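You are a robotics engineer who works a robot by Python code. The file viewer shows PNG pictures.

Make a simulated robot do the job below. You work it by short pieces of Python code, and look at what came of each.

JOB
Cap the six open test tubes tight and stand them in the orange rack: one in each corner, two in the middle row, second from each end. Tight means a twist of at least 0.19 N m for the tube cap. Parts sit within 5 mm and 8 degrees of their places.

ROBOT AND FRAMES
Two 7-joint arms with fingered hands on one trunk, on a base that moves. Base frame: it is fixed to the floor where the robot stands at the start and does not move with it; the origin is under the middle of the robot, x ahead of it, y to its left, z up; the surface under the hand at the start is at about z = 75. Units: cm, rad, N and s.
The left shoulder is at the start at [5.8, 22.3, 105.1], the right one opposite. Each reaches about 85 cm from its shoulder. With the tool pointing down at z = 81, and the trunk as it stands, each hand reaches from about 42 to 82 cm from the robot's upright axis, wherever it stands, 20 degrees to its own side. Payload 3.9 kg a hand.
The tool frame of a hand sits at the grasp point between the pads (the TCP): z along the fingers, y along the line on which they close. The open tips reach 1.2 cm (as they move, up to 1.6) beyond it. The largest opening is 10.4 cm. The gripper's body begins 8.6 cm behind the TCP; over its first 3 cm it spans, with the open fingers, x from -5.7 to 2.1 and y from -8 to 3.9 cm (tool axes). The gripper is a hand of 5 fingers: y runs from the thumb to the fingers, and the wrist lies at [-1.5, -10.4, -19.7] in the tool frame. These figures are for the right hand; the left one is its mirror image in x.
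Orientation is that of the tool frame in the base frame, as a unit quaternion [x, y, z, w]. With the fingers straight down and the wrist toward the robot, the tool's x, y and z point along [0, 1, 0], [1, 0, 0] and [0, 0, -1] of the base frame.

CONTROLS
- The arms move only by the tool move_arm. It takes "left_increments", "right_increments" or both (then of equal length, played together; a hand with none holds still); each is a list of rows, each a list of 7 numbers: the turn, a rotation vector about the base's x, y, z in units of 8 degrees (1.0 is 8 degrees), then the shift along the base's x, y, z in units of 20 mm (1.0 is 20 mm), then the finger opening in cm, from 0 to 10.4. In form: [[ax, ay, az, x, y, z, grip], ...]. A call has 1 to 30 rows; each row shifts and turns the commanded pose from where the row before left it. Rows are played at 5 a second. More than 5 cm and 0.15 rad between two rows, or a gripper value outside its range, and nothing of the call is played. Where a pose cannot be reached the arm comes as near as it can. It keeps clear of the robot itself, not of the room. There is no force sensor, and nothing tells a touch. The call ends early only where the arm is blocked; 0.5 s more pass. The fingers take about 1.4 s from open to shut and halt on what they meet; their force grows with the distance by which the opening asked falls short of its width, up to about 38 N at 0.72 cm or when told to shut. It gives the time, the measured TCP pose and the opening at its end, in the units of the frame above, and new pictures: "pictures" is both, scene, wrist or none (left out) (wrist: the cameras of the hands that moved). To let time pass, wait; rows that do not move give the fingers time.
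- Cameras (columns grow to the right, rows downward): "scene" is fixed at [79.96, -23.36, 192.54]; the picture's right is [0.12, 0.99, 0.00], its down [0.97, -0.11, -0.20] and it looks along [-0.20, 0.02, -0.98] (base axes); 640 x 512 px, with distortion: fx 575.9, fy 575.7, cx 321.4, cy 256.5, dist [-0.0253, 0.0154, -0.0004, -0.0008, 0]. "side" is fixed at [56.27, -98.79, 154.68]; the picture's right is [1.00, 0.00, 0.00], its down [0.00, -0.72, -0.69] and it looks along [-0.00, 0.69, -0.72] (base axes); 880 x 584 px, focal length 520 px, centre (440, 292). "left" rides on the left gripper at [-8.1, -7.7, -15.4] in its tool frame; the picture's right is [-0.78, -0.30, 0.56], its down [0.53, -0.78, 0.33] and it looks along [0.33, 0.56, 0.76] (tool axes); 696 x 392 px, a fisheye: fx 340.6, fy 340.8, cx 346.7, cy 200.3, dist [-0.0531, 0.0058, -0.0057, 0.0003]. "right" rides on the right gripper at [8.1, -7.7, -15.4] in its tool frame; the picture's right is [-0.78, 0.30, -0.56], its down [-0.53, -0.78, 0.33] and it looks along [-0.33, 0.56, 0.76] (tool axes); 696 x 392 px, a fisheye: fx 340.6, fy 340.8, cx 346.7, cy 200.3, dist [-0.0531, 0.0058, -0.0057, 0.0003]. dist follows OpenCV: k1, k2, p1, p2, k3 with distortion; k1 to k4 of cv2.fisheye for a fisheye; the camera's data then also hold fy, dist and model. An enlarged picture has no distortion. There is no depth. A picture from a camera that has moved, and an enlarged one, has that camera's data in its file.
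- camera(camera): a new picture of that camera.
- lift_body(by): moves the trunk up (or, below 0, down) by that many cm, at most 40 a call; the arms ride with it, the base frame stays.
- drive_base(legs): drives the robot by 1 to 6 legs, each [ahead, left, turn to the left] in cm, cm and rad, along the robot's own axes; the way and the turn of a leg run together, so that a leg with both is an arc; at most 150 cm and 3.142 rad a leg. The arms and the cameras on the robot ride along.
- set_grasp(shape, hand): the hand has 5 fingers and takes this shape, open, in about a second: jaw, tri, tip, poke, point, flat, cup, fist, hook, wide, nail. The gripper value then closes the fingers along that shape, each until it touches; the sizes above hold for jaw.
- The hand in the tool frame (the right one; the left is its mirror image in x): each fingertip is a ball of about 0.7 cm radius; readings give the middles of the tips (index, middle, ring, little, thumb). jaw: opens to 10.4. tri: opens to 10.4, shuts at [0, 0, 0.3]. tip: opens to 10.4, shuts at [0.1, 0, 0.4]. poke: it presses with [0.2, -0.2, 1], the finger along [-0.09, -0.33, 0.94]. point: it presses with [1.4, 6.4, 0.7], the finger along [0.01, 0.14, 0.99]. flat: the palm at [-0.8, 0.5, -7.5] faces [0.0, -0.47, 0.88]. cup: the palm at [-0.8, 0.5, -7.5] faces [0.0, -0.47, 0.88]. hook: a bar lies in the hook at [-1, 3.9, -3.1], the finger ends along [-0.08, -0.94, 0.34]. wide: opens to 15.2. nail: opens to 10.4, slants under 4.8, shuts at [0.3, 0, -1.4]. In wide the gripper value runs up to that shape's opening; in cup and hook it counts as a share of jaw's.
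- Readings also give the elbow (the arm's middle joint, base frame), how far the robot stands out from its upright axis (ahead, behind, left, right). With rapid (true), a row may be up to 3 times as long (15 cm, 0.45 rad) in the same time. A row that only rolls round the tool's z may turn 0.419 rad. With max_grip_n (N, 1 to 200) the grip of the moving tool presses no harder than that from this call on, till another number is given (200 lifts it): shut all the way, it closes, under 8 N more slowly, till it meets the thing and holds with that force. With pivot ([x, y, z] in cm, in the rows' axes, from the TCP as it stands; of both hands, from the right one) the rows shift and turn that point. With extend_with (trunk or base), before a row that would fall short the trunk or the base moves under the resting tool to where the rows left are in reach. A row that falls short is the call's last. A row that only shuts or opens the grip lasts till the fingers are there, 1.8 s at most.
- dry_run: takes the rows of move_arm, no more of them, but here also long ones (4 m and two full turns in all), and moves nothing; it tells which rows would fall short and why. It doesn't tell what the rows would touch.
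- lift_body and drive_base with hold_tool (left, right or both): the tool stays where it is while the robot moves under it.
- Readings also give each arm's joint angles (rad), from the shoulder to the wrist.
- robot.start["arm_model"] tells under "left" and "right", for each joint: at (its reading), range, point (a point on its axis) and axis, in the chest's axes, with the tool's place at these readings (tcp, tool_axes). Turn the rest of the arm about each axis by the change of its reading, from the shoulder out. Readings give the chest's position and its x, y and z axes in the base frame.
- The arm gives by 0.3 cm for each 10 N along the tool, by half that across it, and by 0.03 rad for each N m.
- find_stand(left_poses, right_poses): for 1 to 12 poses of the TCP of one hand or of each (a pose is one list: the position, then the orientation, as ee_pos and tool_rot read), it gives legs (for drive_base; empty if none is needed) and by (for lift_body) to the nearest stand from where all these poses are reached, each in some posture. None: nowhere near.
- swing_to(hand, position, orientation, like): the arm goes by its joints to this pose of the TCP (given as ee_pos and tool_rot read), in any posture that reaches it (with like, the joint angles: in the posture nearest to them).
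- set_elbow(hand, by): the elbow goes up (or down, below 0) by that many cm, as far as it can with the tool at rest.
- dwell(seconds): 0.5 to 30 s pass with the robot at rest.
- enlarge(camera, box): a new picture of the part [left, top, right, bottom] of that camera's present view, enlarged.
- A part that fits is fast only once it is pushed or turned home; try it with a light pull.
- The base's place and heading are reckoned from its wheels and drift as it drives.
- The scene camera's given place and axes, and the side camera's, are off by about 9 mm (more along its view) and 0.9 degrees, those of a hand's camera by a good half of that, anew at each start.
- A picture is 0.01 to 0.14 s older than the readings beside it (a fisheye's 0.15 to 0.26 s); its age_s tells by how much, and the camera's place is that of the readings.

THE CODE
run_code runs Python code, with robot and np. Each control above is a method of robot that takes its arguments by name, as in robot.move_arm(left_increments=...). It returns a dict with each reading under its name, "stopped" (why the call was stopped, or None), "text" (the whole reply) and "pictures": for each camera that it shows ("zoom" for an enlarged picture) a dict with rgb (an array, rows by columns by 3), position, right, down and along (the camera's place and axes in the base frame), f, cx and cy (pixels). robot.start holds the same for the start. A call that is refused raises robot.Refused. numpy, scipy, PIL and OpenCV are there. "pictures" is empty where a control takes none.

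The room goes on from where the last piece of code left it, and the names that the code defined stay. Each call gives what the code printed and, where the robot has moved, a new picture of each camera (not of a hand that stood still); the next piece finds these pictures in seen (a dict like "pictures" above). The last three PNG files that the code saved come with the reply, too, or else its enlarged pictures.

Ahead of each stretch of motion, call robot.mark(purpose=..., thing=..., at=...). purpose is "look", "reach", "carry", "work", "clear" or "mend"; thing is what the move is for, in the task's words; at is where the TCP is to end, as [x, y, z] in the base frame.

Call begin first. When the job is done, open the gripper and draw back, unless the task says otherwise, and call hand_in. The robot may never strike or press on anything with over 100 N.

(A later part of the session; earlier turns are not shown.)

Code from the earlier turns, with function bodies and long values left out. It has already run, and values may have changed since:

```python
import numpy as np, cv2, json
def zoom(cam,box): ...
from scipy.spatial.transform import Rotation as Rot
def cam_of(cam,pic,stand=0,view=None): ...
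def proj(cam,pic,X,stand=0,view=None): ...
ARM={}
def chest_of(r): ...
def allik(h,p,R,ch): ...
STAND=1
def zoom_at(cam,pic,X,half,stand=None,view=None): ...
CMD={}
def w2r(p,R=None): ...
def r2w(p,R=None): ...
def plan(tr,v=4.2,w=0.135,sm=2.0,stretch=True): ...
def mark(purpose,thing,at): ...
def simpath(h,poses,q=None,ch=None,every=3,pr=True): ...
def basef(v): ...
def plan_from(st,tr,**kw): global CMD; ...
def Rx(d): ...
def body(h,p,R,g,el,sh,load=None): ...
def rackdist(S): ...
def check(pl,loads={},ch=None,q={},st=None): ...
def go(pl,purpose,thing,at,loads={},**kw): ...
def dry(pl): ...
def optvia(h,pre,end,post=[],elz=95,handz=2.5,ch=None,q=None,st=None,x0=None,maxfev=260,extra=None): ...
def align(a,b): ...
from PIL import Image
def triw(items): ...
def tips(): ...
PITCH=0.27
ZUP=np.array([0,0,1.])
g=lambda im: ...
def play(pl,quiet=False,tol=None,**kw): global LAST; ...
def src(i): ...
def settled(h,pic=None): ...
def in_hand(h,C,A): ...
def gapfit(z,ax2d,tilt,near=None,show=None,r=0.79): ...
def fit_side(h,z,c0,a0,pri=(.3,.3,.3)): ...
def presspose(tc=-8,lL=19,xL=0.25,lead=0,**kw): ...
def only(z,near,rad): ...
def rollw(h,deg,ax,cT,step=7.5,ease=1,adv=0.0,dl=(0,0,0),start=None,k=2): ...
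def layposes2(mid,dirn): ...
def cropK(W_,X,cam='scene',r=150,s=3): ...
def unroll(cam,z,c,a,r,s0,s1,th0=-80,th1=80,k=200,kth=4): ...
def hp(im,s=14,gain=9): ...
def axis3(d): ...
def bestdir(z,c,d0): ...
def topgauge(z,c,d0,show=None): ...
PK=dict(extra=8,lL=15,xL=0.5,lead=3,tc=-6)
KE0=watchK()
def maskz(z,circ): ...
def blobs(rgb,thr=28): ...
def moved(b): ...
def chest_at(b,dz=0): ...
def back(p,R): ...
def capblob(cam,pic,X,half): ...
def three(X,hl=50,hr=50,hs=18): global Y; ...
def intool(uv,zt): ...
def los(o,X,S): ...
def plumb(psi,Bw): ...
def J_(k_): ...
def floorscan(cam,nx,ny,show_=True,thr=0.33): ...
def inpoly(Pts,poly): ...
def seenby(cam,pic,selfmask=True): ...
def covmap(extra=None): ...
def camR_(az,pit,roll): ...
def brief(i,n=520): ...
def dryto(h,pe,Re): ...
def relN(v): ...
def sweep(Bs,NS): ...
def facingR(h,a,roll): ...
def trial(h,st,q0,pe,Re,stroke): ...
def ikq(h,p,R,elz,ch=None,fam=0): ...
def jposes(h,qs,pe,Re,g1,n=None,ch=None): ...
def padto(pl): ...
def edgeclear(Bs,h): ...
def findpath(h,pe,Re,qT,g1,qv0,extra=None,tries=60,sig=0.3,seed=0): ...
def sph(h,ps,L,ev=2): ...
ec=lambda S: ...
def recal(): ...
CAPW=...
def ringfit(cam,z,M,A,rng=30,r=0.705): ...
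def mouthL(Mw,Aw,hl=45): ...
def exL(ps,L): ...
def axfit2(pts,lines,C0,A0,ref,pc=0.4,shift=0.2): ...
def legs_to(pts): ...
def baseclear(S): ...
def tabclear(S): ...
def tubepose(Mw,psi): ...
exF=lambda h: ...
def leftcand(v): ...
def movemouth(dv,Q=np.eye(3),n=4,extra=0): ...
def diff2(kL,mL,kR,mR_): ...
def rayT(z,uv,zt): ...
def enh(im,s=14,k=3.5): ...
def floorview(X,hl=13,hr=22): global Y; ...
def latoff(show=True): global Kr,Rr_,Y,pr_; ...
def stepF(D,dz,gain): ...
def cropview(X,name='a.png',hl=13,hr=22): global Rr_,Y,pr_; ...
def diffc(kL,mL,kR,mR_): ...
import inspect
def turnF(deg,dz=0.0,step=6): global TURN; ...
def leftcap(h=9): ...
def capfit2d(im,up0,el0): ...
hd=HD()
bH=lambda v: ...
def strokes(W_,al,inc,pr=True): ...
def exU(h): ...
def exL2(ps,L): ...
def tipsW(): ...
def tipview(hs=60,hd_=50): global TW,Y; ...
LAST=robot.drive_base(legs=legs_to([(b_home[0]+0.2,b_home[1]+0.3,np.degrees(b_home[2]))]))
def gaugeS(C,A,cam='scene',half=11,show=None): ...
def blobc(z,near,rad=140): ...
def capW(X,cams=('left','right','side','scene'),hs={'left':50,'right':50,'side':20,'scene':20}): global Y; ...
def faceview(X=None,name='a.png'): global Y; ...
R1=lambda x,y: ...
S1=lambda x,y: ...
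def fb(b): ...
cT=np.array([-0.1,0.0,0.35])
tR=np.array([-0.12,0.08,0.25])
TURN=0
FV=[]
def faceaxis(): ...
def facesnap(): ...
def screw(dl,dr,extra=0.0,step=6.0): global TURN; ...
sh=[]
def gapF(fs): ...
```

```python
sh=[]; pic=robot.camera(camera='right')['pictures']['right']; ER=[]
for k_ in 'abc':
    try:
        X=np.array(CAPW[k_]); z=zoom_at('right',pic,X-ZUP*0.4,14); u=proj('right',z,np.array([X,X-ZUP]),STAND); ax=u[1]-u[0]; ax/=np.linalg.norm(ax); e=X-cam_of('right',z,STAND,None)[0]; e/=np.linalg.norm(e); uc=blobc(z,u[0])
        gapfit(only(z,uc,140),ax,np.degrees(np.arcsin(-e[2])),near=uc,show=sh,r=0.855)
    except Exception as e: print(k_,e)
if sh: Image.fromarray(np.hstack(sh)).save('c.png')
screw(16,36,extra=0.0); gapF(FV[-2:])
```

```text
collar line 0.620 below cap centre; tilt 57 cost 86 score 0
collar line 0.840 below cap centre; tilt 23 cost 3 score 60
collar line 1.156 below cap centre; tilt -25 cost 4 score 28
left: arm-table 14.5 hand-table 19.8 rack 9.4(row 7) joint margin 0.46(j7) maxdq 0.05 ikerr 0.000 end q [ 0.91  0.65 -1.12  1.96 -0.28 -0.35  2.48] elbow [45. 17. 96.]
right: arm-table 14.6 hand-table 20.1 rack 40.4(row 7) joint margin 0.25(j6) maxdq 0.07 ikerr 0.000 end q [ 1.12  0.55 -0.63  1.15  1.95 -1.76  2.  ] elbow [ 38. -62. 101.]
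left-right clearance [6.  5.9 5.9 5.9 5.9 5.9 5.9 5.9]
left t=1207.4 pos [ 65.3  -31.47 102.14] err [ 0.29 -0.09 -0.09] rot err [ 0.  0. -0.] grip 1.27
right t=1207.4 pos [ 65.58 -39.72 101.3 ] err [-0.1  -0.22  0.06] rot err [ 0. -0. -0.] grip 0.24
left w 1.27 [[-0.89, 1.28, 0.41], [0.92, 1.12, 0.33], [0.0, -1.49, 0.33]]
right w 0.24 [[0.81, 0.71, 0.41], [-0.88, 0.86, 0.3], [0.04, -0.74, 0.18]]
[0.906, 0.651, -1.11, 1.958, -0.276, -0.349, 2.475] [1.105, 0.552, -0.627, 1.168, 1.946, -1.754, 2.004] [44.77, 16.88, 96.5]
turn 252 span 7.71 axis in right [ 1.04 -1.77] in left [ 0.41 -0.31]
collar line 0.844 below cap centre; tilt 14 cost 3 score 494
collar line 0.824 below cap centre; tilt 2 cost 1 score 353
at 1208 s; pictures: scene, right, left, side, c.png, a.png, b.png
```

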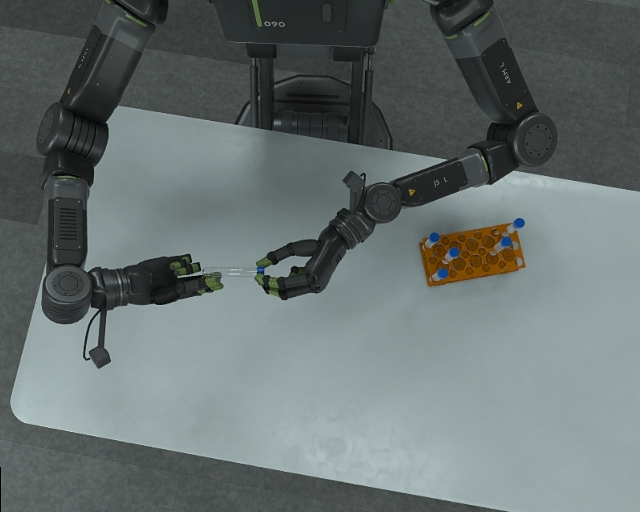

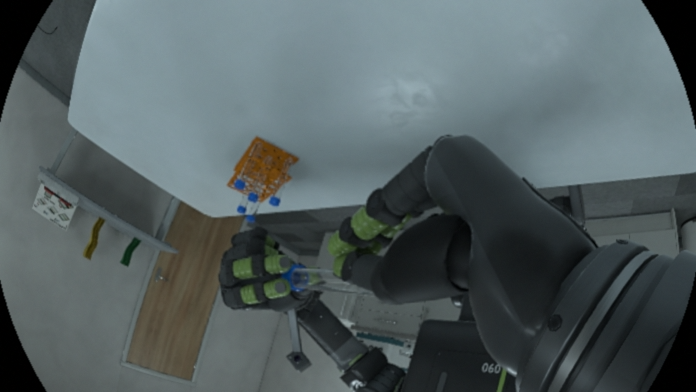

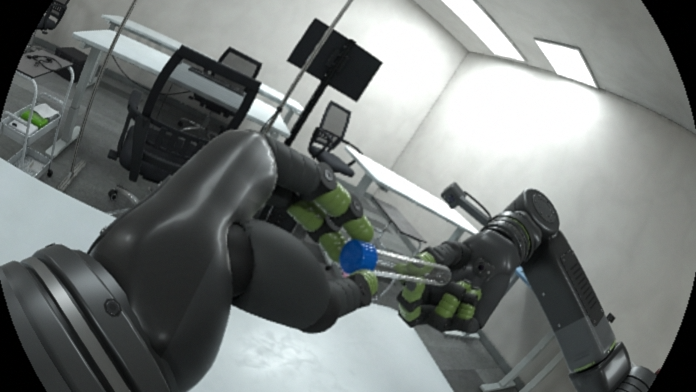

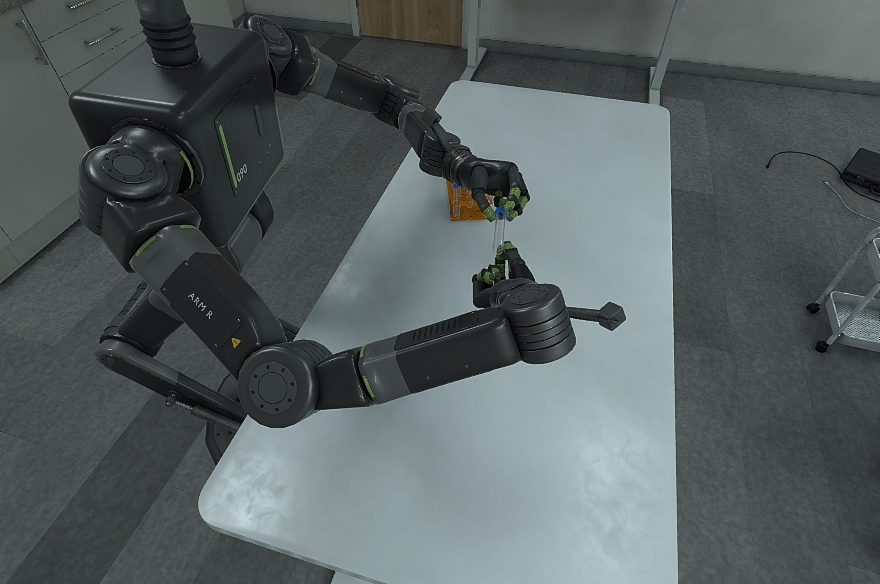

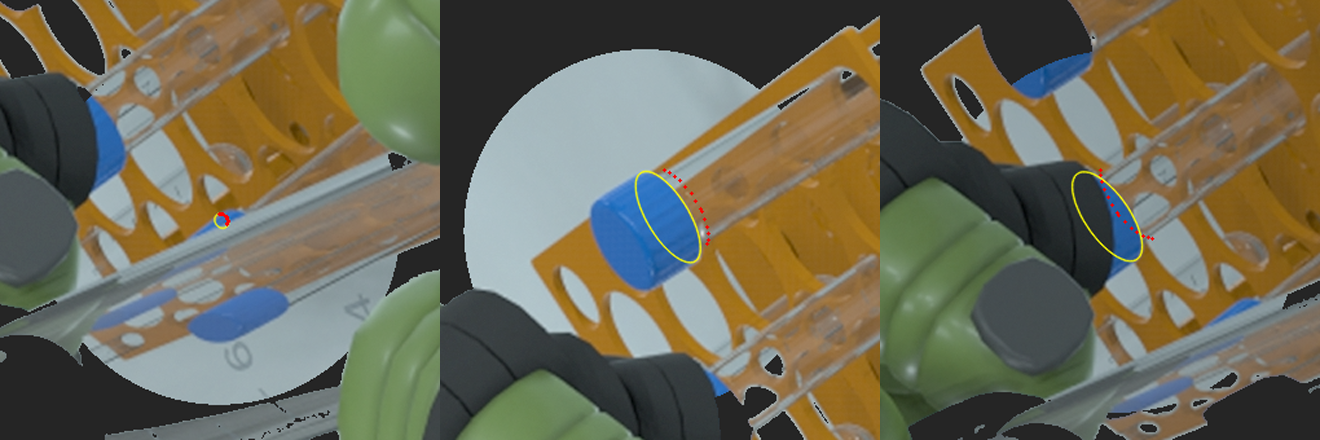

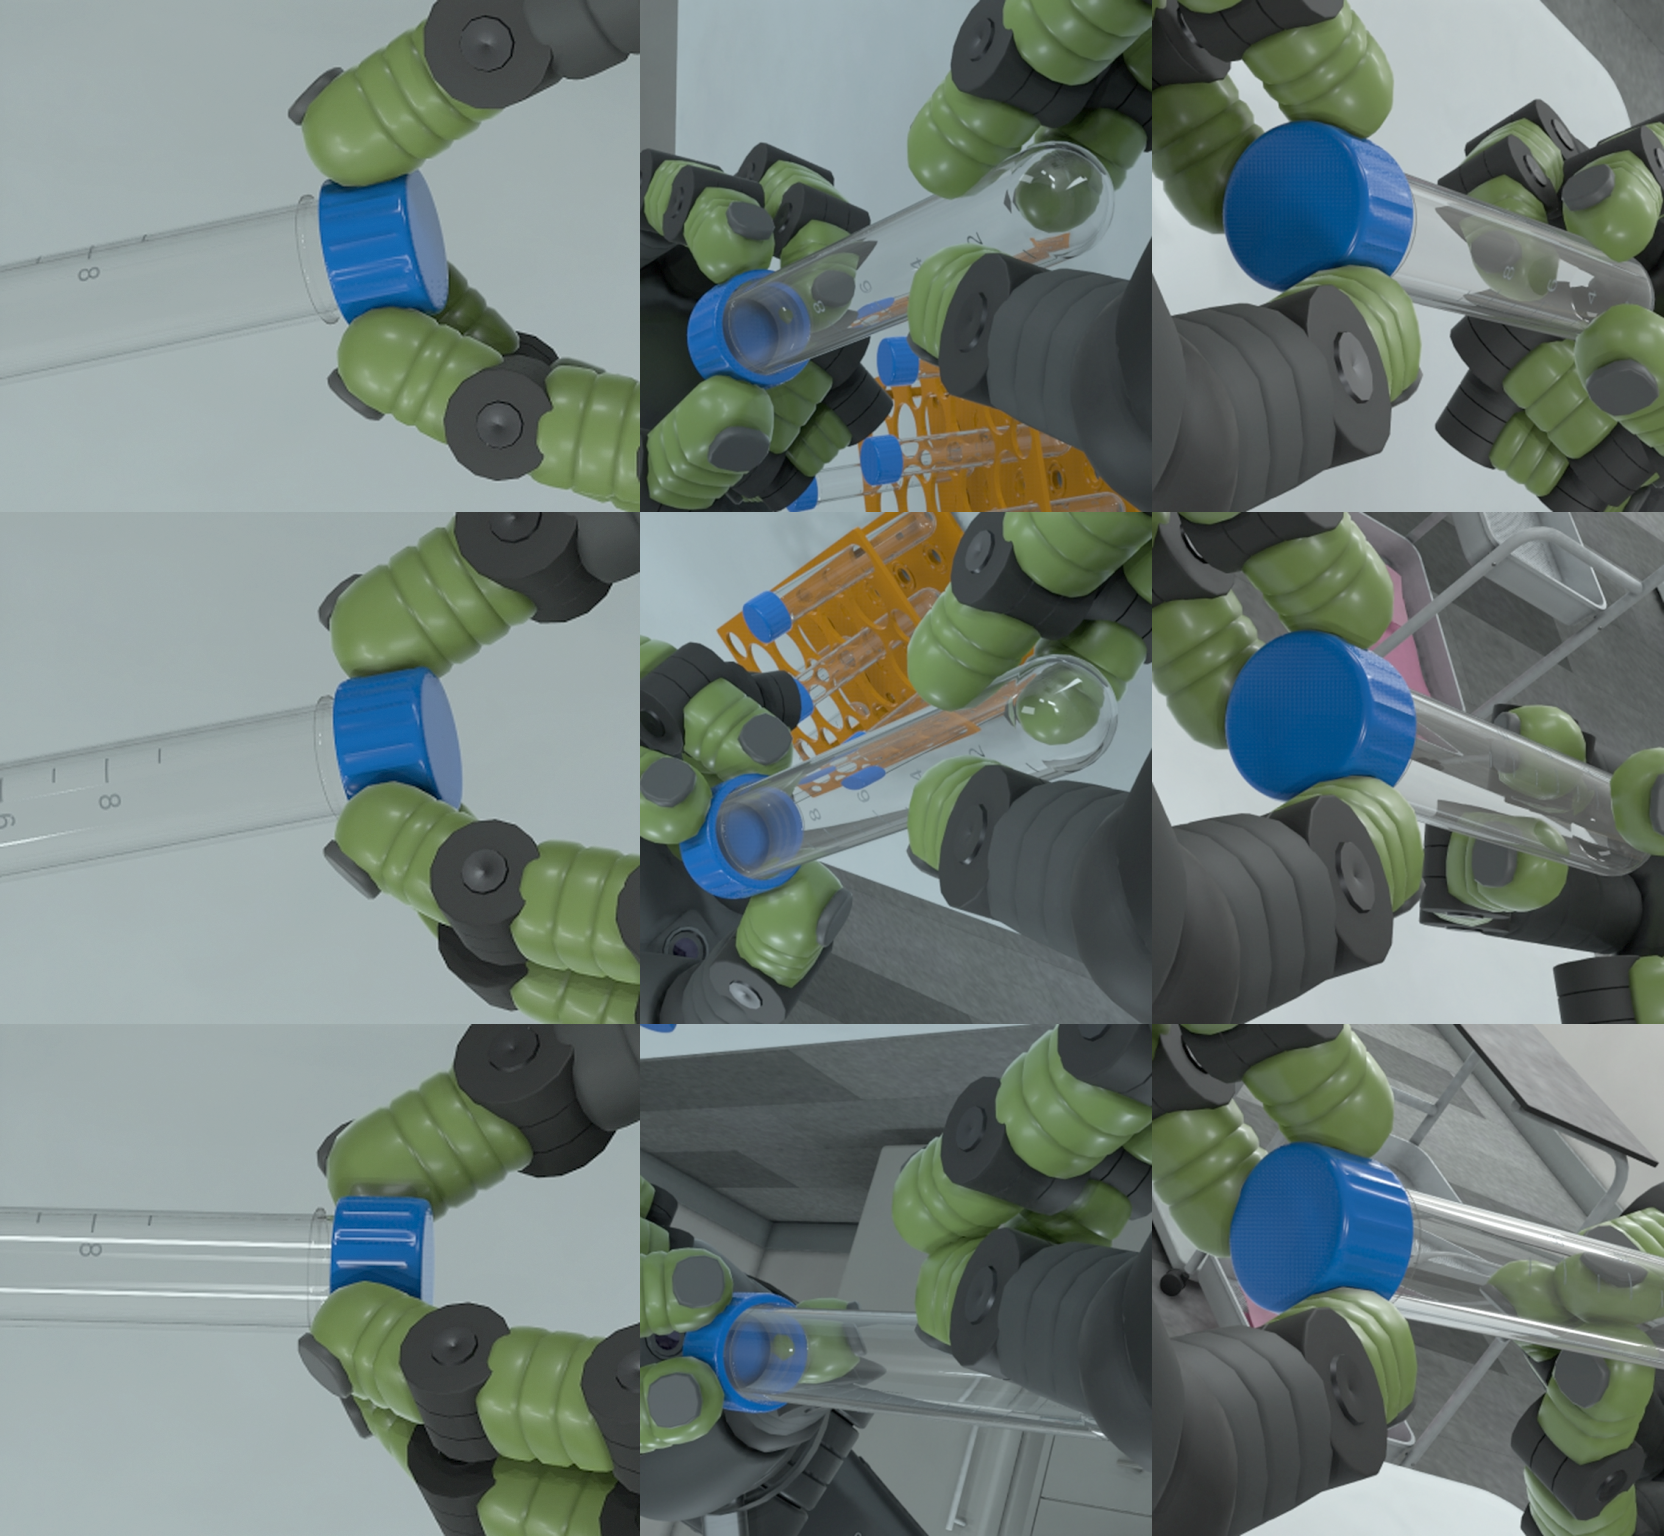

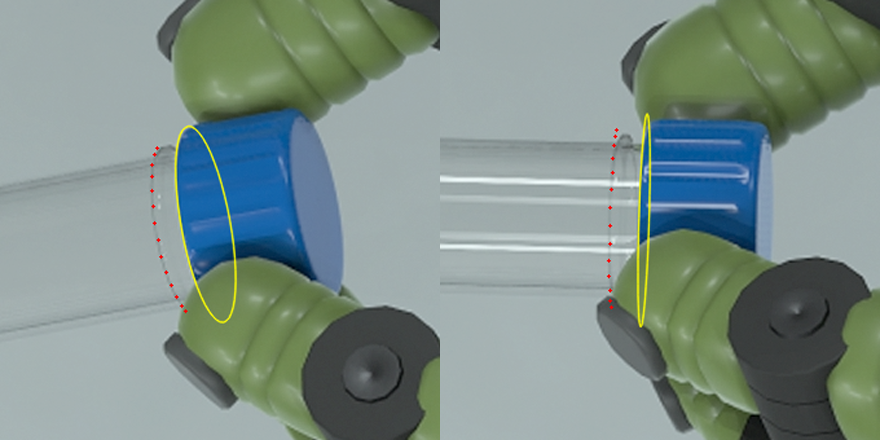

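```python
pl_,Rl_=settled('left'); pr_,Rr_=settled('right'); C=pl_+Rl_@cT; A=faceaxis()[1]
Y={k_:zoom_at(k_,robot.camera(camera=k_)['pictures'][k_],C-A*4.5,h_) for k_,h_ in(('left',75),('scene',42),('side',40))}
Image.fromarray(np.hstack([g(Y['left']['rgb'])[56:640],cv2.copyMakeBorder(g(Y['scene']['rgb']),0,72,0,0,cv2.BORDER_CONSTANT),g(Y['side']['rgb'])[:,200:750]])).save('a.png')
for k_ in Y: print(k_,proj(k_,Y[k_],np.array([C,C-A*8.8]),STAND).round(0).tolist())
print(LAST['right_fingertips']); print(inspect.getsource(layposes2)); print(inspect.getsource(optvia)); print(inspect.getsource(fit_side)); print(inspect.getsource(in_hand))
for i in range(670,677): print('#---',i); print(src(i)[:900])
```

```text
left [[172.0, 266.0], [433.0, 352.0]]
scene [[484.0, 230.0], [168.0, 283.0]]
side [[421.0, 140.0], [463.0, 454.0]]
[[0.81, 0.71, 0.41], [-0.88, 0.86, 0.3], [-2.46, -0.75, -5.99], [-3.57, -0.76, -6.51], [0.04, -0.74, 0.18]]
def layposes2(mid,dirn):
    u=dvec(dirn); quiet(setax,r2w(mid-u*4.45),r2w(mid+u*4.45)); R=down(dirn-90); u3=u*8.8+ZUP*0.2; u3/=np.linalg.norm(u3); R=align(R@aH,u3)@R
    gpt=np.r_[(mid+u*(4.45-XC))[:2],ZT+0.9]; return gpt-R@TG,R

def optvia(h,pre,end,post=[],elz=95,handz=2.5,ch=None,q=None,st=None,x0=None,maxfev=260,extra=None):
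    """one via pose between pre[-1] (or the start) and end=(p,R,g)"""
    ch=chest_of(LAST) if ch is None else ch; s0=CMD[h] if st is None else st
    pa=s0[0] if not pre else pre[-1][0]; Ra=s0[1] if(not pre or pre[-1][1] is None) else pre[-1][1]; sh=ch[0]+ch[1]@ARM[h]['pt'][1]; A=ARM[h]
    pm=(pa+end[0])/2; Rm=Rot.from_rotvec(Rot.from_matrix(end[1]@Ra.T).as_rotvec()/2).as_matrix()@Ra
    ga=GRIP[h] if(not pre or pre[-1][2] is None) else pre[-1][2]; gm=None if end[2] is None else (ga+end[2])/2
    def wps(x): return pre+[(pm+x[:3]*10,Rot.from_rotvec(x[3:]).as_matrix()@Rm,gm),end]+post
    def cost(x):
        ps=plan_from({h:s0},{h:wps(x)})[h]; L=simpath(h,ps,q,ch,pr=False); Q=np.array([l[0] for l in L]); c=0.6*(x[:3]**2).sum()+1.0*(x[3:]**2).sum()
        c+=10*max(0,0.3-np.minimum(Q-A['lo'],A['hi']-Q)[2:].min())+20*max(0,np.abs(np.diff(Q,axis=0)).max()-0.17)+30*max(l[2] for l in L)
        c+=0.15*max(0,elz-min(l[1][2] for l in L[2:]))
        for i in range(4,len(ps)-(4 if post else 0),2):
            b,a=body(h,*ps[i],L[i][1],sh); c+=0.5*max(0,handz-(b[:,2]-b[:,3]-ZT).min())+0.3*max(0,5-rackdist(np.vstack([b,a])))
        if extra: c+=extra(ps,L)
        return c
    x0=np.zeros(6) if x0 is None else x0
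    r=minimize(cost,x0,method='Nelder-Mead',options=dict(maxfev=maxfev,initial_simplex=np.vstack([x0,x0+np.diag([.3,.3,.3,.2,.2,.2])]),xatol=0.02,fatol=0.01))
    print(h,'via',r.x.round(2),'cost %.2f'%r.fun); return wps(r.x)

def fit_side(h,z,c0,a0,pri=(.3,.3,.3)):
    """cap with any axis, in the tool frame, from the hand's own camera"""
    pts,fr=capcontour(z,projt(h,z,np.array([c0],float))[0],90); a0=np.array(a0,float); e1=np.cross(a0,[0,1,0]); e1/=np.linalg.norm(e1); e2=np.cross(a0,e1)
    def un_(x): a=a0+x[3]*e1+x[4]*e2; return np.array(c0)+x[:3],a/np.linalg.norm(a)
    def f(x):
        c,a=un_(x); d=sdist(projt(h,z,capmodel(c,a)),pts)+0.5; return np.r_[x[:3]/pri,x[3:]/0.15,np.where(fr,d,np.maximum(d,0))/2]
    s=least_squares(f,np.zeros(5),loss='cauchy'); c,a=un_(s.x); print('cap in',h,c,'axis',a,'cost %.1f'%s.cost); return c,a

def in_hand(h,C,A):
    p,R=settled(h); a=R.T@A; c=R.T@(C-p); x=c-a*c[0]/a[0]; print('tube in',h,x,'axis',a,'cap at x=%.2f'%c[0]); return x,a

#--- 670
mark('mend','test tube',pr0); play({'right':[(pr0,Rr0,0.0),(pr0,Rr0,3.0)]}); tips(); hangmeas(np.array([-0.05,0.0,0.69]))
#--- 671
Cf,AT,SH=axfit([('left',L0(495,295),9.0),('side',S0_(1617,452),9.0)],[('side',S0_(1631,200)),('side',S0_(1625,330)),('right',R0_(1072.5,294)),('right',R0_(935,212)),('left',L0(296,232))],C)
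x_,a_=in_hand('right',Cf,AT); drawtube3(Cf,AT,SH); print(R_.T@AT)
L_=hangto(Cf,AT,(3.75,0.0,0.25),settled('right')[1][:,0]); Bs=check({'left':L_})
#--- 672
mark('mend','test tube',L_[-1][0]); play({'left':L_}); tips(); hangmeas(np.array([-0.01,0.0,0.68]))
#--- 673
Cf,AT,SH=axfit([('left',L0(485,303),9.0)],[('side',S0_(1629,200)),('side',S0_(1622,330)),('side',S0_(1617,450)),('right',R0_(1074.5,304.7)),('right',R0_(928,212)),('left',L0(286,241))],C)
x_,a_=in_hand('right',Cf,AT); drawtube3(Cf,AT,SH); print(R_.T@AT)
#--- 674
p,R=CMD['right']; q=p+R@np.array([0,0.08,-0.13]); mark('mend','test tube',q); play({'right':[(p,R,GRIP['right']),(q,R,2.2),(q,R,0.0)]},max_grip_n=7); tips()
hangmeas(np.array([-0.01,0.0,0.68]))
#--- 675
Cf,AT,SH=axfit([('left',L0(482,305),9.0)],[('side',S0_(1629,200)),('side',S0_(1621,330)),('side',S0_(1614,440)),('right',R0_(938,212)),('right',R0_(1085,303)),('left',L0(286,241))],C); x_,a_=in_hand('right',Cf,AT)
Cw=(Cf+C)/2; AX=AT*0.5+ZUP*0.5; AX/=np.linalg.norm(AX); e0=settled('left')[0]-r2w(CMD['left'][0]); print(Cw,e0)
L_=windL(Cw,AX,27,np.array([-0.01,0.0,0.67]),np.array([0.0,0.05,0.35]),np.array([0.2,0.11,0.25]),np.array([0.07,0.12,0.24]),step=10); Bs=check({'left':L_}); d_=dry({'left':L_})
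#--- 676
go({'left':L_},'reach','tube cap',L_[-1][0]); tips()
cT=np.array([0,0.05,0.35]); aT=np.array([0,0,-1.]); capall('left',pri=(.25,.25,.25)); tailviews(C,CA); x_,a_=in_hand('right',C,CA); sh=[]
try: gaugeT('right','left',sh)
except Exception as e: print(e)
at 1208 s; pictures: a.png
```

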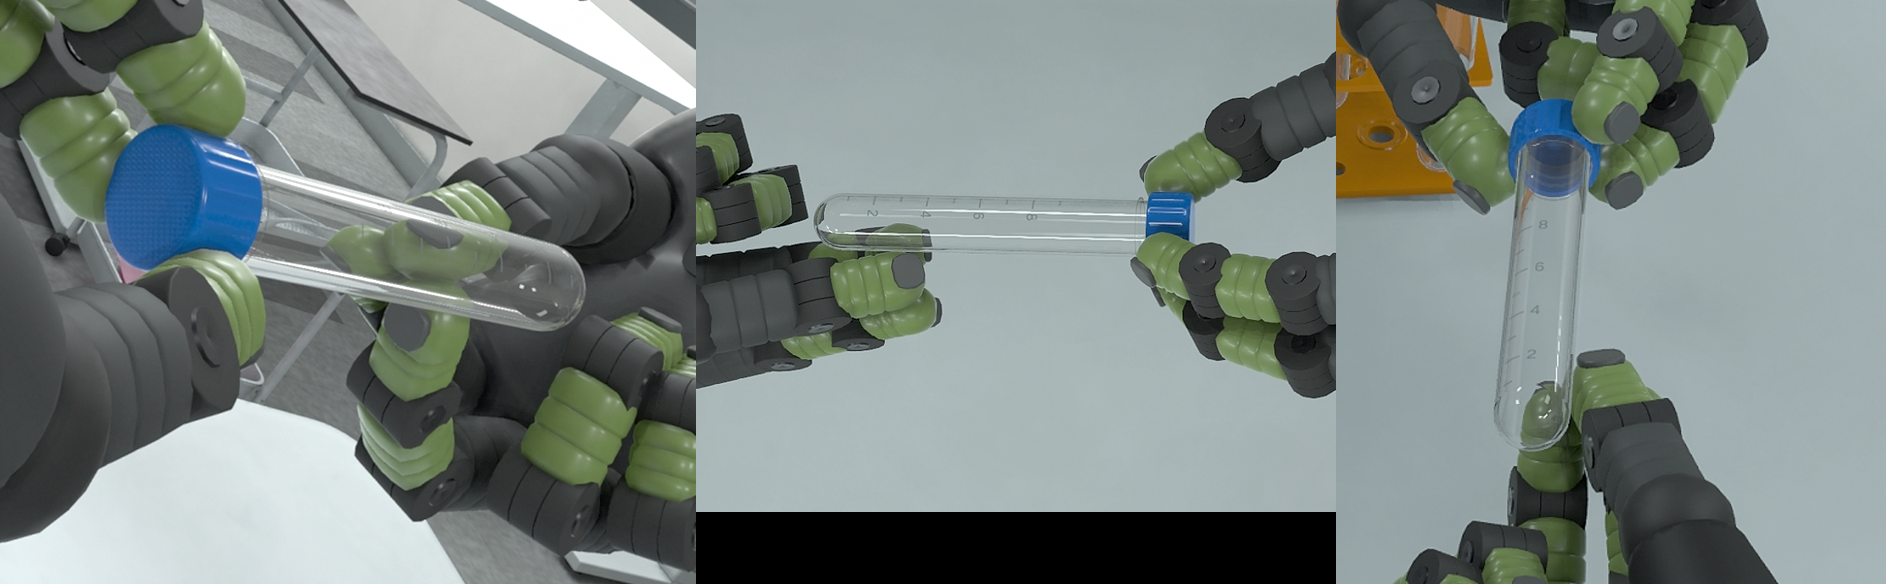

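```python
B=triw([('left',Y['left'],(540,287+56)),('scene',Y['scene'],(146,221)),('side',Y['side'],(395,412))]); C2=triw([('left',Y['left'],(183,198+56)),('scene',Y['scene'],(475,222)),('side',Y['side'],(419,150))])
A=(C2-B)/np.linalg.norm(C2-B); print('len',np.linalg.norm(C2-B),'A',A,'cap in left',Rl_.T@(C2-pl_),'axis in left',np.degrees((Rl_.T@A)[:2]),'tail in right',Rr_.T@(B-pr_))
for nm,t in zip(('idx','mid','thumb'),np.array(LAST['right_fingertips'])[[0,1,4]]):
    d=pr_+Rr_@t-C2; d-=(d@A)*A; print(nm,np.linalg.norm(d).round(2),(Rr_.T@d).round(2))
cT=Rl_.T@(C2-pl_); aT=Rl_.T@A; LOADL={'left':(cT,cT-aT*8.8)}
def sideR(C,A,tilt=0,tg=(3.75,0,0.28)):
    z=-ZUP-A*(-ZUP@A); z/=np.linalg.norm(z); R=np.c_[A,np.cross(z,A),z]@Rx(tilt); return w2r(C)-R@np.array(tg),R
ch=chest_of(LAST); shL=ch[0]+ch[1]@ARM['left']['pt'][1]; shR=ch[0]+ch[1]@ARM['right']['pt'][1]
for rl in(0,-40,-70):
    pL_,RL_,_=rollw('left',rl,A,cT)[-1] if rl else (*CMD['left'],0); Ll=simpath('left',rollw('left',rl,A,cT) if rl else [(pL_,RL_,0)],pr=False); SL=np.vstack(body('left',pL_,RL_,0.0,Ll[-1][1],shL))
    for tl in(0,-20,-40):
        pe,Re=sideR(C2,A,tl); rr=allik('right',pe,Re,ch)
        if rr is None: continue
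        Q,mar,el=rr; k=np.argmax(np.minimum(mar[0,0],0.6)-0.1*np.abs(Q[0,0]-LAST['right_joint angles']).sum(1)); S=np.vstack(body('right',pe,Re,3.4,el[k],shR))
        print(rl,tl,Re[:,2].round(2),Q[0,0,k],el[k].round(0),'clear %.1f'%(np.linalg.norm(S[:,None,:3]-SL[None,:,:3],axis=2)-S[:,None,3]-SL[None,:,3]).min(),Ll[-1][0])
mid=basef([36.5,-7,76]); print(mid,r2w(mid)); cH=np.array([3.76,0,0.3]); aH=np.array([1.,0,0]); XC=3.76; TG=cH-aH*XC; pD,RD_=layposes2(mid,hd+125); KP=presspose(**PK); print(pD,RD_,KP['left'][1]); print(KE0['rd']['left_joint angles'],KE0['rd']['right_joint angles'],KE0['rd']['robot x, y, heading'])
```

```text
tri [ 63.95 -40.83 102.48] resid [0.11, 0.04, 0.09]
tri [ 65.03 -32.13 102.37] resid [0.18, 0.16, 0.14]
len 8.769305476709427 A [ 0.12  0.99 -0.01] cap in left [-0.24 -0.04  0.56] axis in left [11.8   5.12] tail in right [-1.78 -1.14 -0.83]
idx 2.84 [ 2.23  1.66 -0.62]
mid 1.98 [ 0.62  1.85 -0.32]
thumb 1.62 [ 1.56  0.26 -0.34]
0 0 [-0.   -0.01 -1.  ] [ 1.94  0.56 -1.66  1.86  1.21 -1.39  1.31] [ 40. -62. 122.] clear 1.9 [ 0.91  0.65 -1.11  1.96 -0.27 -0.35  2.48]
0 -20 [ 0.34 -0.05 -0.94] [ 1.51  0.6  -1.29  2.12  0.6  -1.63  1.32] [ 40. -63. 111.] clear 1.8 [ 0.91  0.65 -1.11  1.96 -0.27 -0.35  2.48]
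0 -40 [ 0.64 -0.09 -0.77] [ 1.1   0.56 -1.11  2.27 -0.04 -1.62  1.16] [ 37. -62. 100.] clear 1.6 [ 0.91  0.65 -1.11  1.96 -0.27 -0.35  2.48]
-40 0 [-0.   -0.01 -1.  ] [ 1.94  0.56 -1.66  1.86  1.21 -1.39  1.31] [ 40. -62. 122.] clear 1.6 [ 1.44  0.73 -1.5   1.97  0.72 -0.53  2.51]
-40 -20 [ 0.34 -0.05 -0.94] [ 1.51  0.6  -1.29  2.12  0.6  -1.63  1.32] [ 40. -63. 111.] clear 1.6 [ 1.44  0.73 -1.5   1.97  0.72 -0.53  2.51]
-40 -40 [ 0.64 -0.09 -0.77] [ 1.1   0.56 -1.11  2.27 -0.04 -1.62  1.16] [ 37. -62. 100.] clear 1.8 [ 1.44  0.73 -1.5   1.97  0.72 -0.53  2.51]
-70 0 [-0.   -0.01 -1.  ] [ 1.94  0.56 -1.66  1.86  1.21 -1.39  1.31] [ 40. -62. 122.] clear 1.7 [ 1.64  0.67 -1.6   1.8   1.62 -0.64  2.2 ]
-70 -20 [ 0.34 -0.05 -0.94] [ 1.51  0.6  -1.29  2.12  0.6  -1.63  1.32] [ 40. -63. 111.] clear 1.9 [ 1.64  0.67 -1.6   1.8   1.62 -0.64  2.2 ]
-70 -40 [ 0.64 -0.09 -0.77] [ 1.1   0.56 -1.11  2.27 -0.04 -1.62  1.16] [ 37. -62. 100.] clear 2.2 [ 1.64  0.67 -1.6   1.8   1.62 -0.64  2.2 ]
[ 50.37 -32.34  76.  ] [ 50.31 -32.55  76.  ]
[ 50.07 -31.72  76.22] [[-0.44  0.9  -0.01]
 [ 0.9   0.44  0.02]
 [ 0.02 -0.   -1.  ]] [[ 0.9  -0.15 -0.41]
 [-0.29 -0.91 -0.3 ]
 [-0.33  0.39 -0.86]]
[1.161, 0.607, -1.789, 1.733, 2.37, -0.457, -1.14] [1.117, 0.422, -1.47, 0.997, 2.178, -1.756, -1.656] [15.59, -20.15, -0.159]
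at 1208 s; pictures: none, as the robot has not moved
```

```python
print(KP['right'][1]); 
pe,Re=sideR(C2,A,-22); p,R=CMD['right']; away=R@np.array([0.9,0.5,-0.2])
SL=np.vstack(body('left',*CMD['left'],0.0,np.array(LAST['left_elbow']),shL)); TUBE=np.array([np.r_[w2r(C2-A*s_),0.8] for s_ in np.arange(0,9.01,0.5)])
dist=lambda S,T:(np.linalg.norm(S[:,None,:3]-T[None,:,:3],axis=2)-S[:,None,3]-T[None,:,3]).min()
def exR(ps,L):
    SS_=sph('right',ps,L,1); return 1.0*max(0,2.2-min(dist(S,TUBE) for S in SS_[5:-5]))+1.0*max(0,2.5-min(dist(S,SL) for S in SS_[:-4]))+8*max(0,max(l[0][5] for l in L)+0.5)
wr=optvia('right',[(p+away,R,0.0,2),(p+away*1.6-R[:,2]*3.5,R,0.0,2)],(pe-Re[:,2]*4.0,Re,3.4),post=[(pe-Re[:,2]*1.2,Re,3.3,3)],elz=95,maxfev=160,extra=exR)
pl=plan({'right':wr},sm=1.3); Bs=check(pl); L=simpath('right',pl['right'],every=3); print('tube',np.round([dist(np.vstack(b),TUBE) for b in Bs['right']],1)); d=dry(pl)
ps2=plan_from({'right':(pe,Re)},{'right':[(pD+ZUP*3,RD_,0.0),(pD,RD_,0.0,2),(pD+ZUP*3,RD_,0.0,2),(KP['right'][0]+ZUP*5.5,KP['right'][1],0.0),(KP['right'][0],KP['right'][1],0.0)]})['right']; L2=simpath('right',ps2,L[-1][0],every=3)
```

```text
[[-0.8  -0.34 -0.49]
 [-0.47  0.87  0.15]
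 [ 0.37  0.35 -0.86]]
right via [ 0.38 -0.22  0.35  0.15 -0.19 -0.22] cost 1.42
right: arm-table 19.0 hand-table 19.8 rack 36.9(row 27) joint margin 0.19(j6) maxdq 0.08 ikerr 0.000 end q [ 1.52  0.6  -1.29  2.16  0.58 -1.65  1.33] elbow [ 40. -63. 111.]
left-right clearance [5.9 5.9 6.  6.9 8.6 9.5 9.2 8.9 8.6 8.3 8.2 8.1 8.  8.  7.6 6.9 6.2 5.6 5.1 4.7 4.5 4.3 3.7 3.2 2.6 2.1 1.8 1.7]
right 0 [ 1.11  0.55 -0.63  1.15  1.95 -1.76  2.  ] el [ 38. -62. 101.] err 0.000 dq 0.02
right 3 [ 1.13  0.53 -0.64  1.07  1.93 -1.78  1.95] el [ 38. -62. 101.] err 0.000 dq 0.04
right 6 [ 1.2   0.56 -0.67  1.05  1.84 -1.79  1.82] el [ 38. -62. 103.] err 0.000 dq 0.07
right 9 [ 1.27  0.61 -0.72  1.27  1.64 -1.7   1.75] el [ 38. -64. 105.] err 0.000 dq 0.07
right 12 [ 1.34  0.65 -0.77  1.49  1.43 -1.62  1.71] el [ 38. -65. 107.] err 0.000 dq 0.07
right 15 [ 1.4   0.66 -0.86  1.69  1.22 -1.59  1.64] el [ 38. -65. 109.] err 0.000 dq 0.06
right 18 [ 1.46  0.65 -0.98  1.87  1.03 -1.63  1.53] el [ 39. -65. 110.] err 0.000 dq 0.06
right 21 [ 1.52  0.62 -1.12  2.05  0.83 -1.67  1.42] el [ 39. -64. 112.] err 0.000 dq 0.07
right 24 [ 1.56  0.6  -1.26  2.17  0.63 -1.69  1.33] el [ 40. -63. 112.] err 0.000 dq 0.05
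right 27 [ 1.52  0.6  -1.29  2.16  0.58 -1.65  1.33] el [ 40. -63. 111.] err 0.000 dq 0.01
tube [0.1 0.2 0.6 1.2 1.9 2.4 2.2 2.2 2.3 2.4 2.6 3.  3.5 4.1 4.2 3.7 3.1 2.7 2.4 2.2 2.2 2.3 2.5 2.9 2.5 1.8 1.2 1. ]
rows 27 | every row is in reach
right 0 [ 1.5   0.6  -1.31  2.14  0.55 -1.63  1.34] el [ 40. -63. 111.] err 0.000 dq 0.03
right 3 [ 1.39  0.69 -1.37  2.25  0.56 -1.5   1.28] el [ 37. -65. 108.] err 0.000 dq 0.07
right 6 [ 1.23  0.77 -1.5   2.29  0.54 -1.26  1.15] el [ 34. -67. 104.] err 0.000 dq 0.08
right 9 [ 1.11  0.77 -1.62  2.22  0.48 -1.08  1.04] el [ 33. -67. 101.] err 0.000 dq 0.04
right 12 [ 1.14  0.79 -1.61  2.23  0.54 -1.06  1.01] el [ 33. -67. 102.] err 0.000 dq 0.06
right 15 [ 1.3   0.9  -1.72  2.11  1.05 -0.65  0.42] el [ 31. -70. 106.] err 0.000 dq 0.26
right 18 [ 1.3   0.89 -1.69  1.87  1.91 -0.7  -0.59] el [ 32. -70. 106.] err 0.000 dq 0.30
right 21 [ 1.22  0.78 -1.56  1.58  2.23 -1.11 -1.12] el [ 34. -67. 104.] err 0.000 dq 0.14
right 24 [ 1.22  0.61 -1.55  1.27  2.33 -1.52 -1.45] el [ 37. -63. 102.] err 0.000 dq 0.13
right 27 [ 1.14  0.49 -1.58  1.06  2.3  -1.59 -1.63] el [ 39. -60. 100.] err 0.000 dq 0.03
at 1208 s; pictures: scene, side
```

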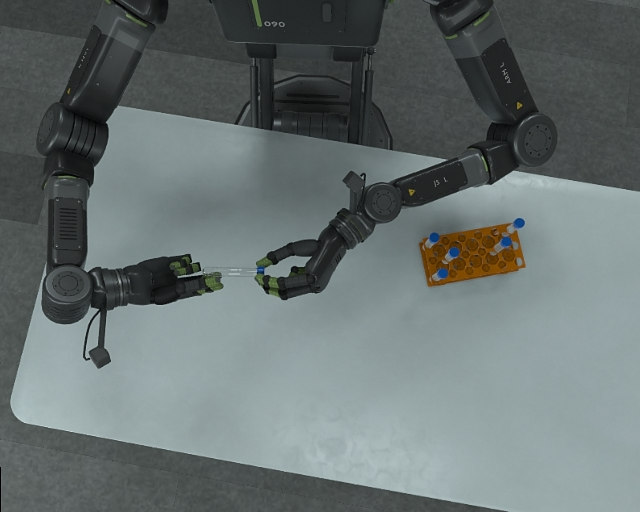

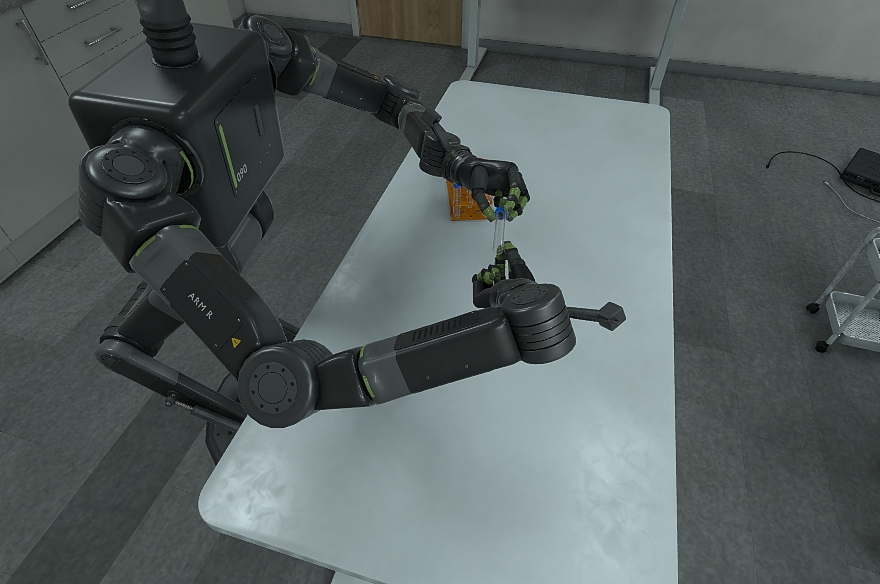

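```python
pl=plan({'right':wr[:-1]},sm=1.3); Bs=check(pl); tb=[dist(np.vstack(b),TUBE) for b in Bs['right']]; print(np.round(tb,1)); assert min(tb[5:])>1.8
go(pl,'reach','test tube',pl['right'][-1][0]); tips(); print(LAST['right_joint angles'])
def tube4(C,A):
    global Y
    Y={k_:zoom_at(k_,robot.camera(camera=k_)['pictures'][k_],C-A*4.5,h_) for k_,h_ in(('left',75),('right',85),('scene',42),('side',40))}
    Image.fromarray(np.hstack([g(Y['left']['rgb']),g(Y['right']['rgb'])])).save('a.png'); Image.fromarray(np.hstack([cv2.copyMakeBorder(g(Y['scene']['rgb']),0,72,0,0,cv2.BORDER_CONSTANT),g(Y['side']['rgb'])])).save('b.png')
    for k_ in Y: print(k_,proj(k_,Y[k_],np.array([C,C-A*8.8]),STAND).round(0).tolist())
tube4(C2,A)
```

```text
right: arm-table 19.0 hand-table 19.8 rack 38.9(row 24) joint margin 0.19(j6) maxdq 0.08 ikerr 0.000 end q [ 1.57  0.59 -1.25  2.17  0.65 -1.7   1.32] elbow [ 40. -63. 113.]
left-right clearance [5.9 5.9 6.  6.9 8.6 9.5 9.2 8.9 8.6 8.3 8.2 8.1 8.  8.  7.6 6.9 6.2 5.6 5.1 4.7 4.5 4.3 3.7 3.2 3. ]
[0.1 0.2 0.6 1.2 1.9 2.4 2.2 2.2 2.3 2.4 2.6 3.  3.5 4.1 4.2 3.7 3.2 2.7 2.4 2.2 2.2 2.3 2.5 2.9 3. ]
rows 24 | every row is in reach
right t=1213.9 pos [ 62.97 -35.52 106.41] err [-0.08 -0.1   0.03] rot err [0. 0. 0.] grip 3.32
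left w 1.23 [[-0.89, 1.28, 0.41], [0.76, 1.12, 0.33], [0.05, -1.67, 0.31]]
right w 3.32 [[0.87, 2.33, 0.37], [-0.76, 2.39, 0.39], [-0.01, -2.53, 0.37]]
[1.564, 0.597, -1.239, 2.182, 0.646, -1.705, 1.323]
left [[113.0, 263.0], [462.0, 345.0]]
right [[156.0, 197.0], [535.0, 417.0]]
scene [[493.0, 258.0], [163.0, 253.0]]
side [[452.0, 166.0], [431.0, 431.0]]
at 1214 s; pictures: scene, right, side, a.png, b.png
```

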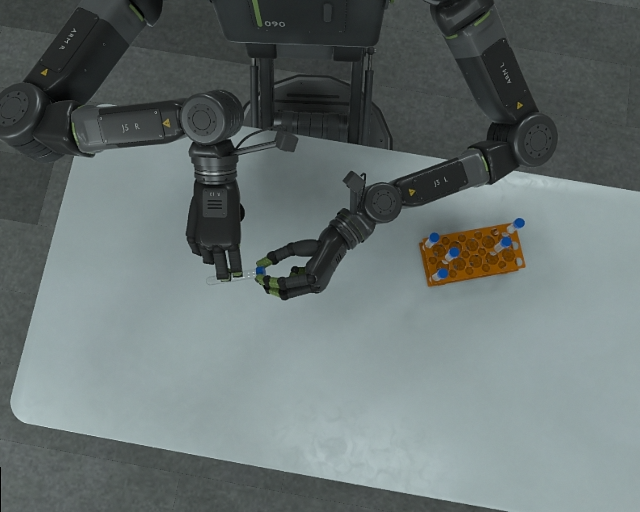

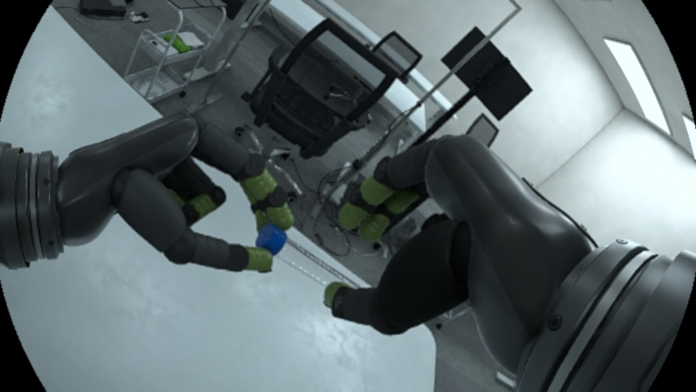

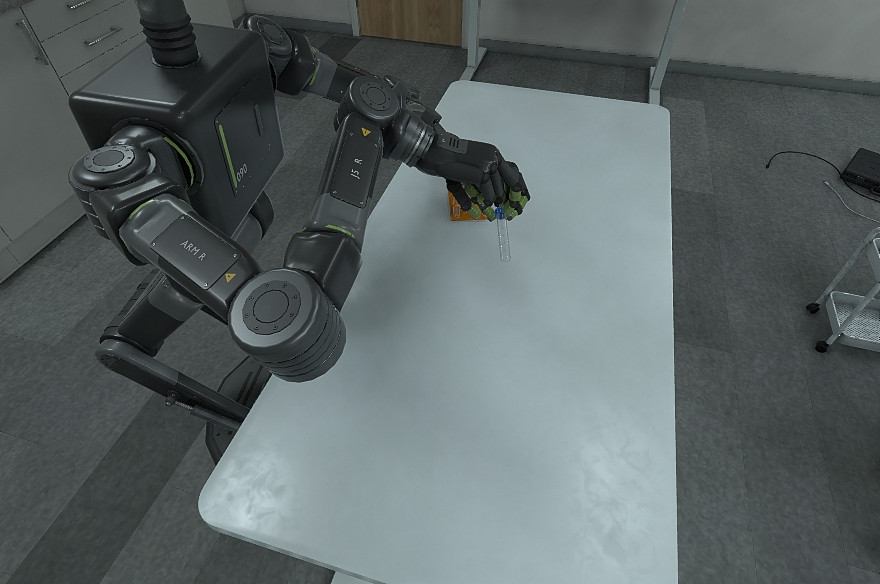

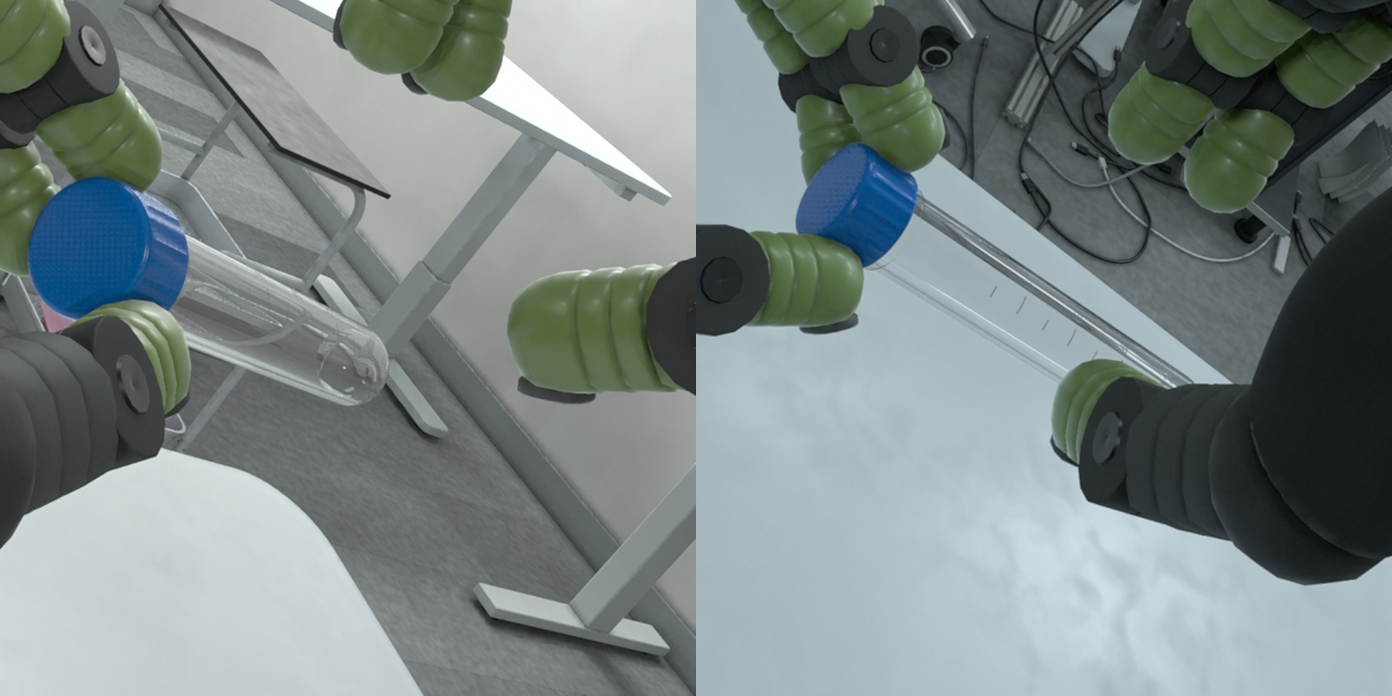

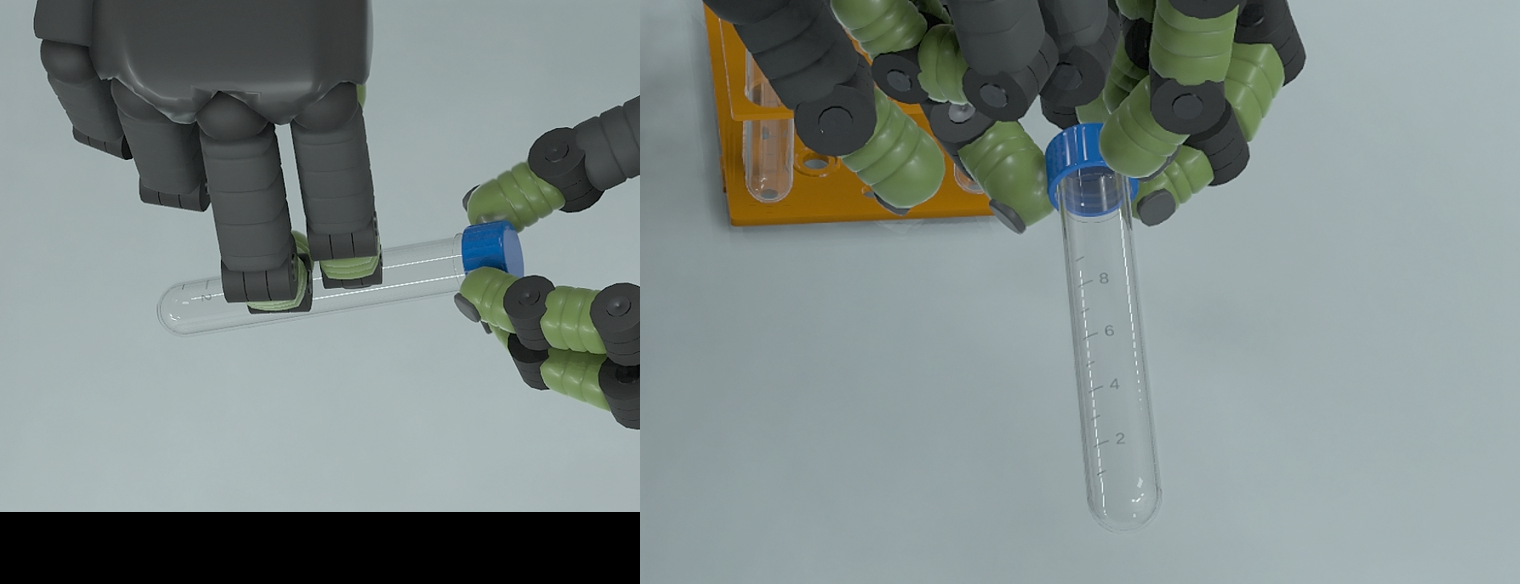

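```python
pl_,Rl_=settled('left'); pr_,Rr_=settled('right')
C2,A,SH=axfit2([('left',np.array([108,248.]),0),('right',np.array([161,204.]),0),('scene',np.array([493,250.]),0),('side',np.array([452,170.]),0),('left',np.array([346,363.]),8.82),('scene',np.array([184,309.]),8.82),('side',np.array([484,492.]),8.82)],[('right',np.array([1100-696,355.]))],C2,np.array([-0.05,0.98,0.17]),'right')
cT=Rl_.T@(C2-pl_); aT=Rl_.T@A; print('in left',cT,np.degrees(aT[:2])); in_hand('right',C2,A)
def rto2(Cf,AT,target=(3.75,0,0.28)):
    pr0,Rr0=CMD['right']; pr_,Rr_=settled('right'); Q=align(Rr_[:,0],AT); p1=Cf-Q@Rr_@np.array(target,float); print('shift',p1-pr_,'turn',np.degrees(Rot.from_matrix(Q).as_rotvec())); return pr0+(p1-pr_),Q@Rr0
pe,Re=rto2(C2,A); TUBE=np.array([np.r_[w2r(C2-A*s_),0.8] for s_ in np.arange(0,9.01,0.5)])
pl=plan({'right':[(pe-Re[:,2]*2.2,Re,3.4,3),(pe,Re,2.9,3)]},sm=1.2); Bs=check(pl); tb=[dist(np.vstack(b),TUBE) for b in Bs['right']]; print(np.round(tb,1)); assert min(tb)>0.3
go(pl,'reach','test tube',pe); tips(); x_,a_=in_hand('right',C2,A); tube4(C2,A)
```

```text
head [ 64.94 -32.21 102.46] axis [-0.02  0.98  0.19] shifts [-14.8 -10.8   0.1   0.1   4.4  -0.6   3.    1.4] resid [ 0.6  2.2  0.3 -2.   0.4  2.1 -0.5 -1.8 -0.3 -2.  -0.5 -2.   0.4  1.8 -1.3]
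in left [-0.38 -0.12  0.66] [-2.06  1.21]
tube in right [0.   0.26 5.06] axis [ 0.97 -0.05 -0.24] cap at x=3.81
shift [ 1.99 -0.17 -4.31] turn [11.78 -1.32  7.99]
right: arm-table 26.1 hand-table 25.2 rack 37.4(row 8) joint margin 0.30(j6) maxdq 0.11 ikerr 0.000 end q [ 1.37  0.75 -1.2   2.16  0.59 -1.31  1.31] elbow [ 36. -67. 108.]
left-right clearance [3.  2.8 2.5 2.2 2.  1.8 1.6 1.6 1.6]
[3.4 3.1 2.6 2.1 1.6 1.1 0.7 0.5 0.4]
rows 8 | every row is in reach
right t=1216.0 pos [ 64.94 -35.6  101.97] err [-0.1  -0.01 -0.1 ] rot err [0. 0. 0.] grip 3.03
left w 1.14 [[-0.99, 1.3, 0.48], [0.85, 1.01, 0.39], [0.0, -1.47, 0.28]]
right w 3.03 [[0.95, 2.19, 0.46], [-0.93, 2.14, 0.39], [-0.03, -2.11, 0.31]]
tube in right [ 0.   -0.01  0.22] axis [ 1. -0. -0.] cap at x=3.71
left [[182.0, 248.0], [420.0, 355.0]]
right [[109.0, 177.0], [533.0, 439.0]]
scene [[483.0, 230.0], [173.0, 281.0]]
side [[426.0, 129.0], [460.0, 457.0]]
at 1216 s; pictures: scene, right, side, a.png, b.png
```

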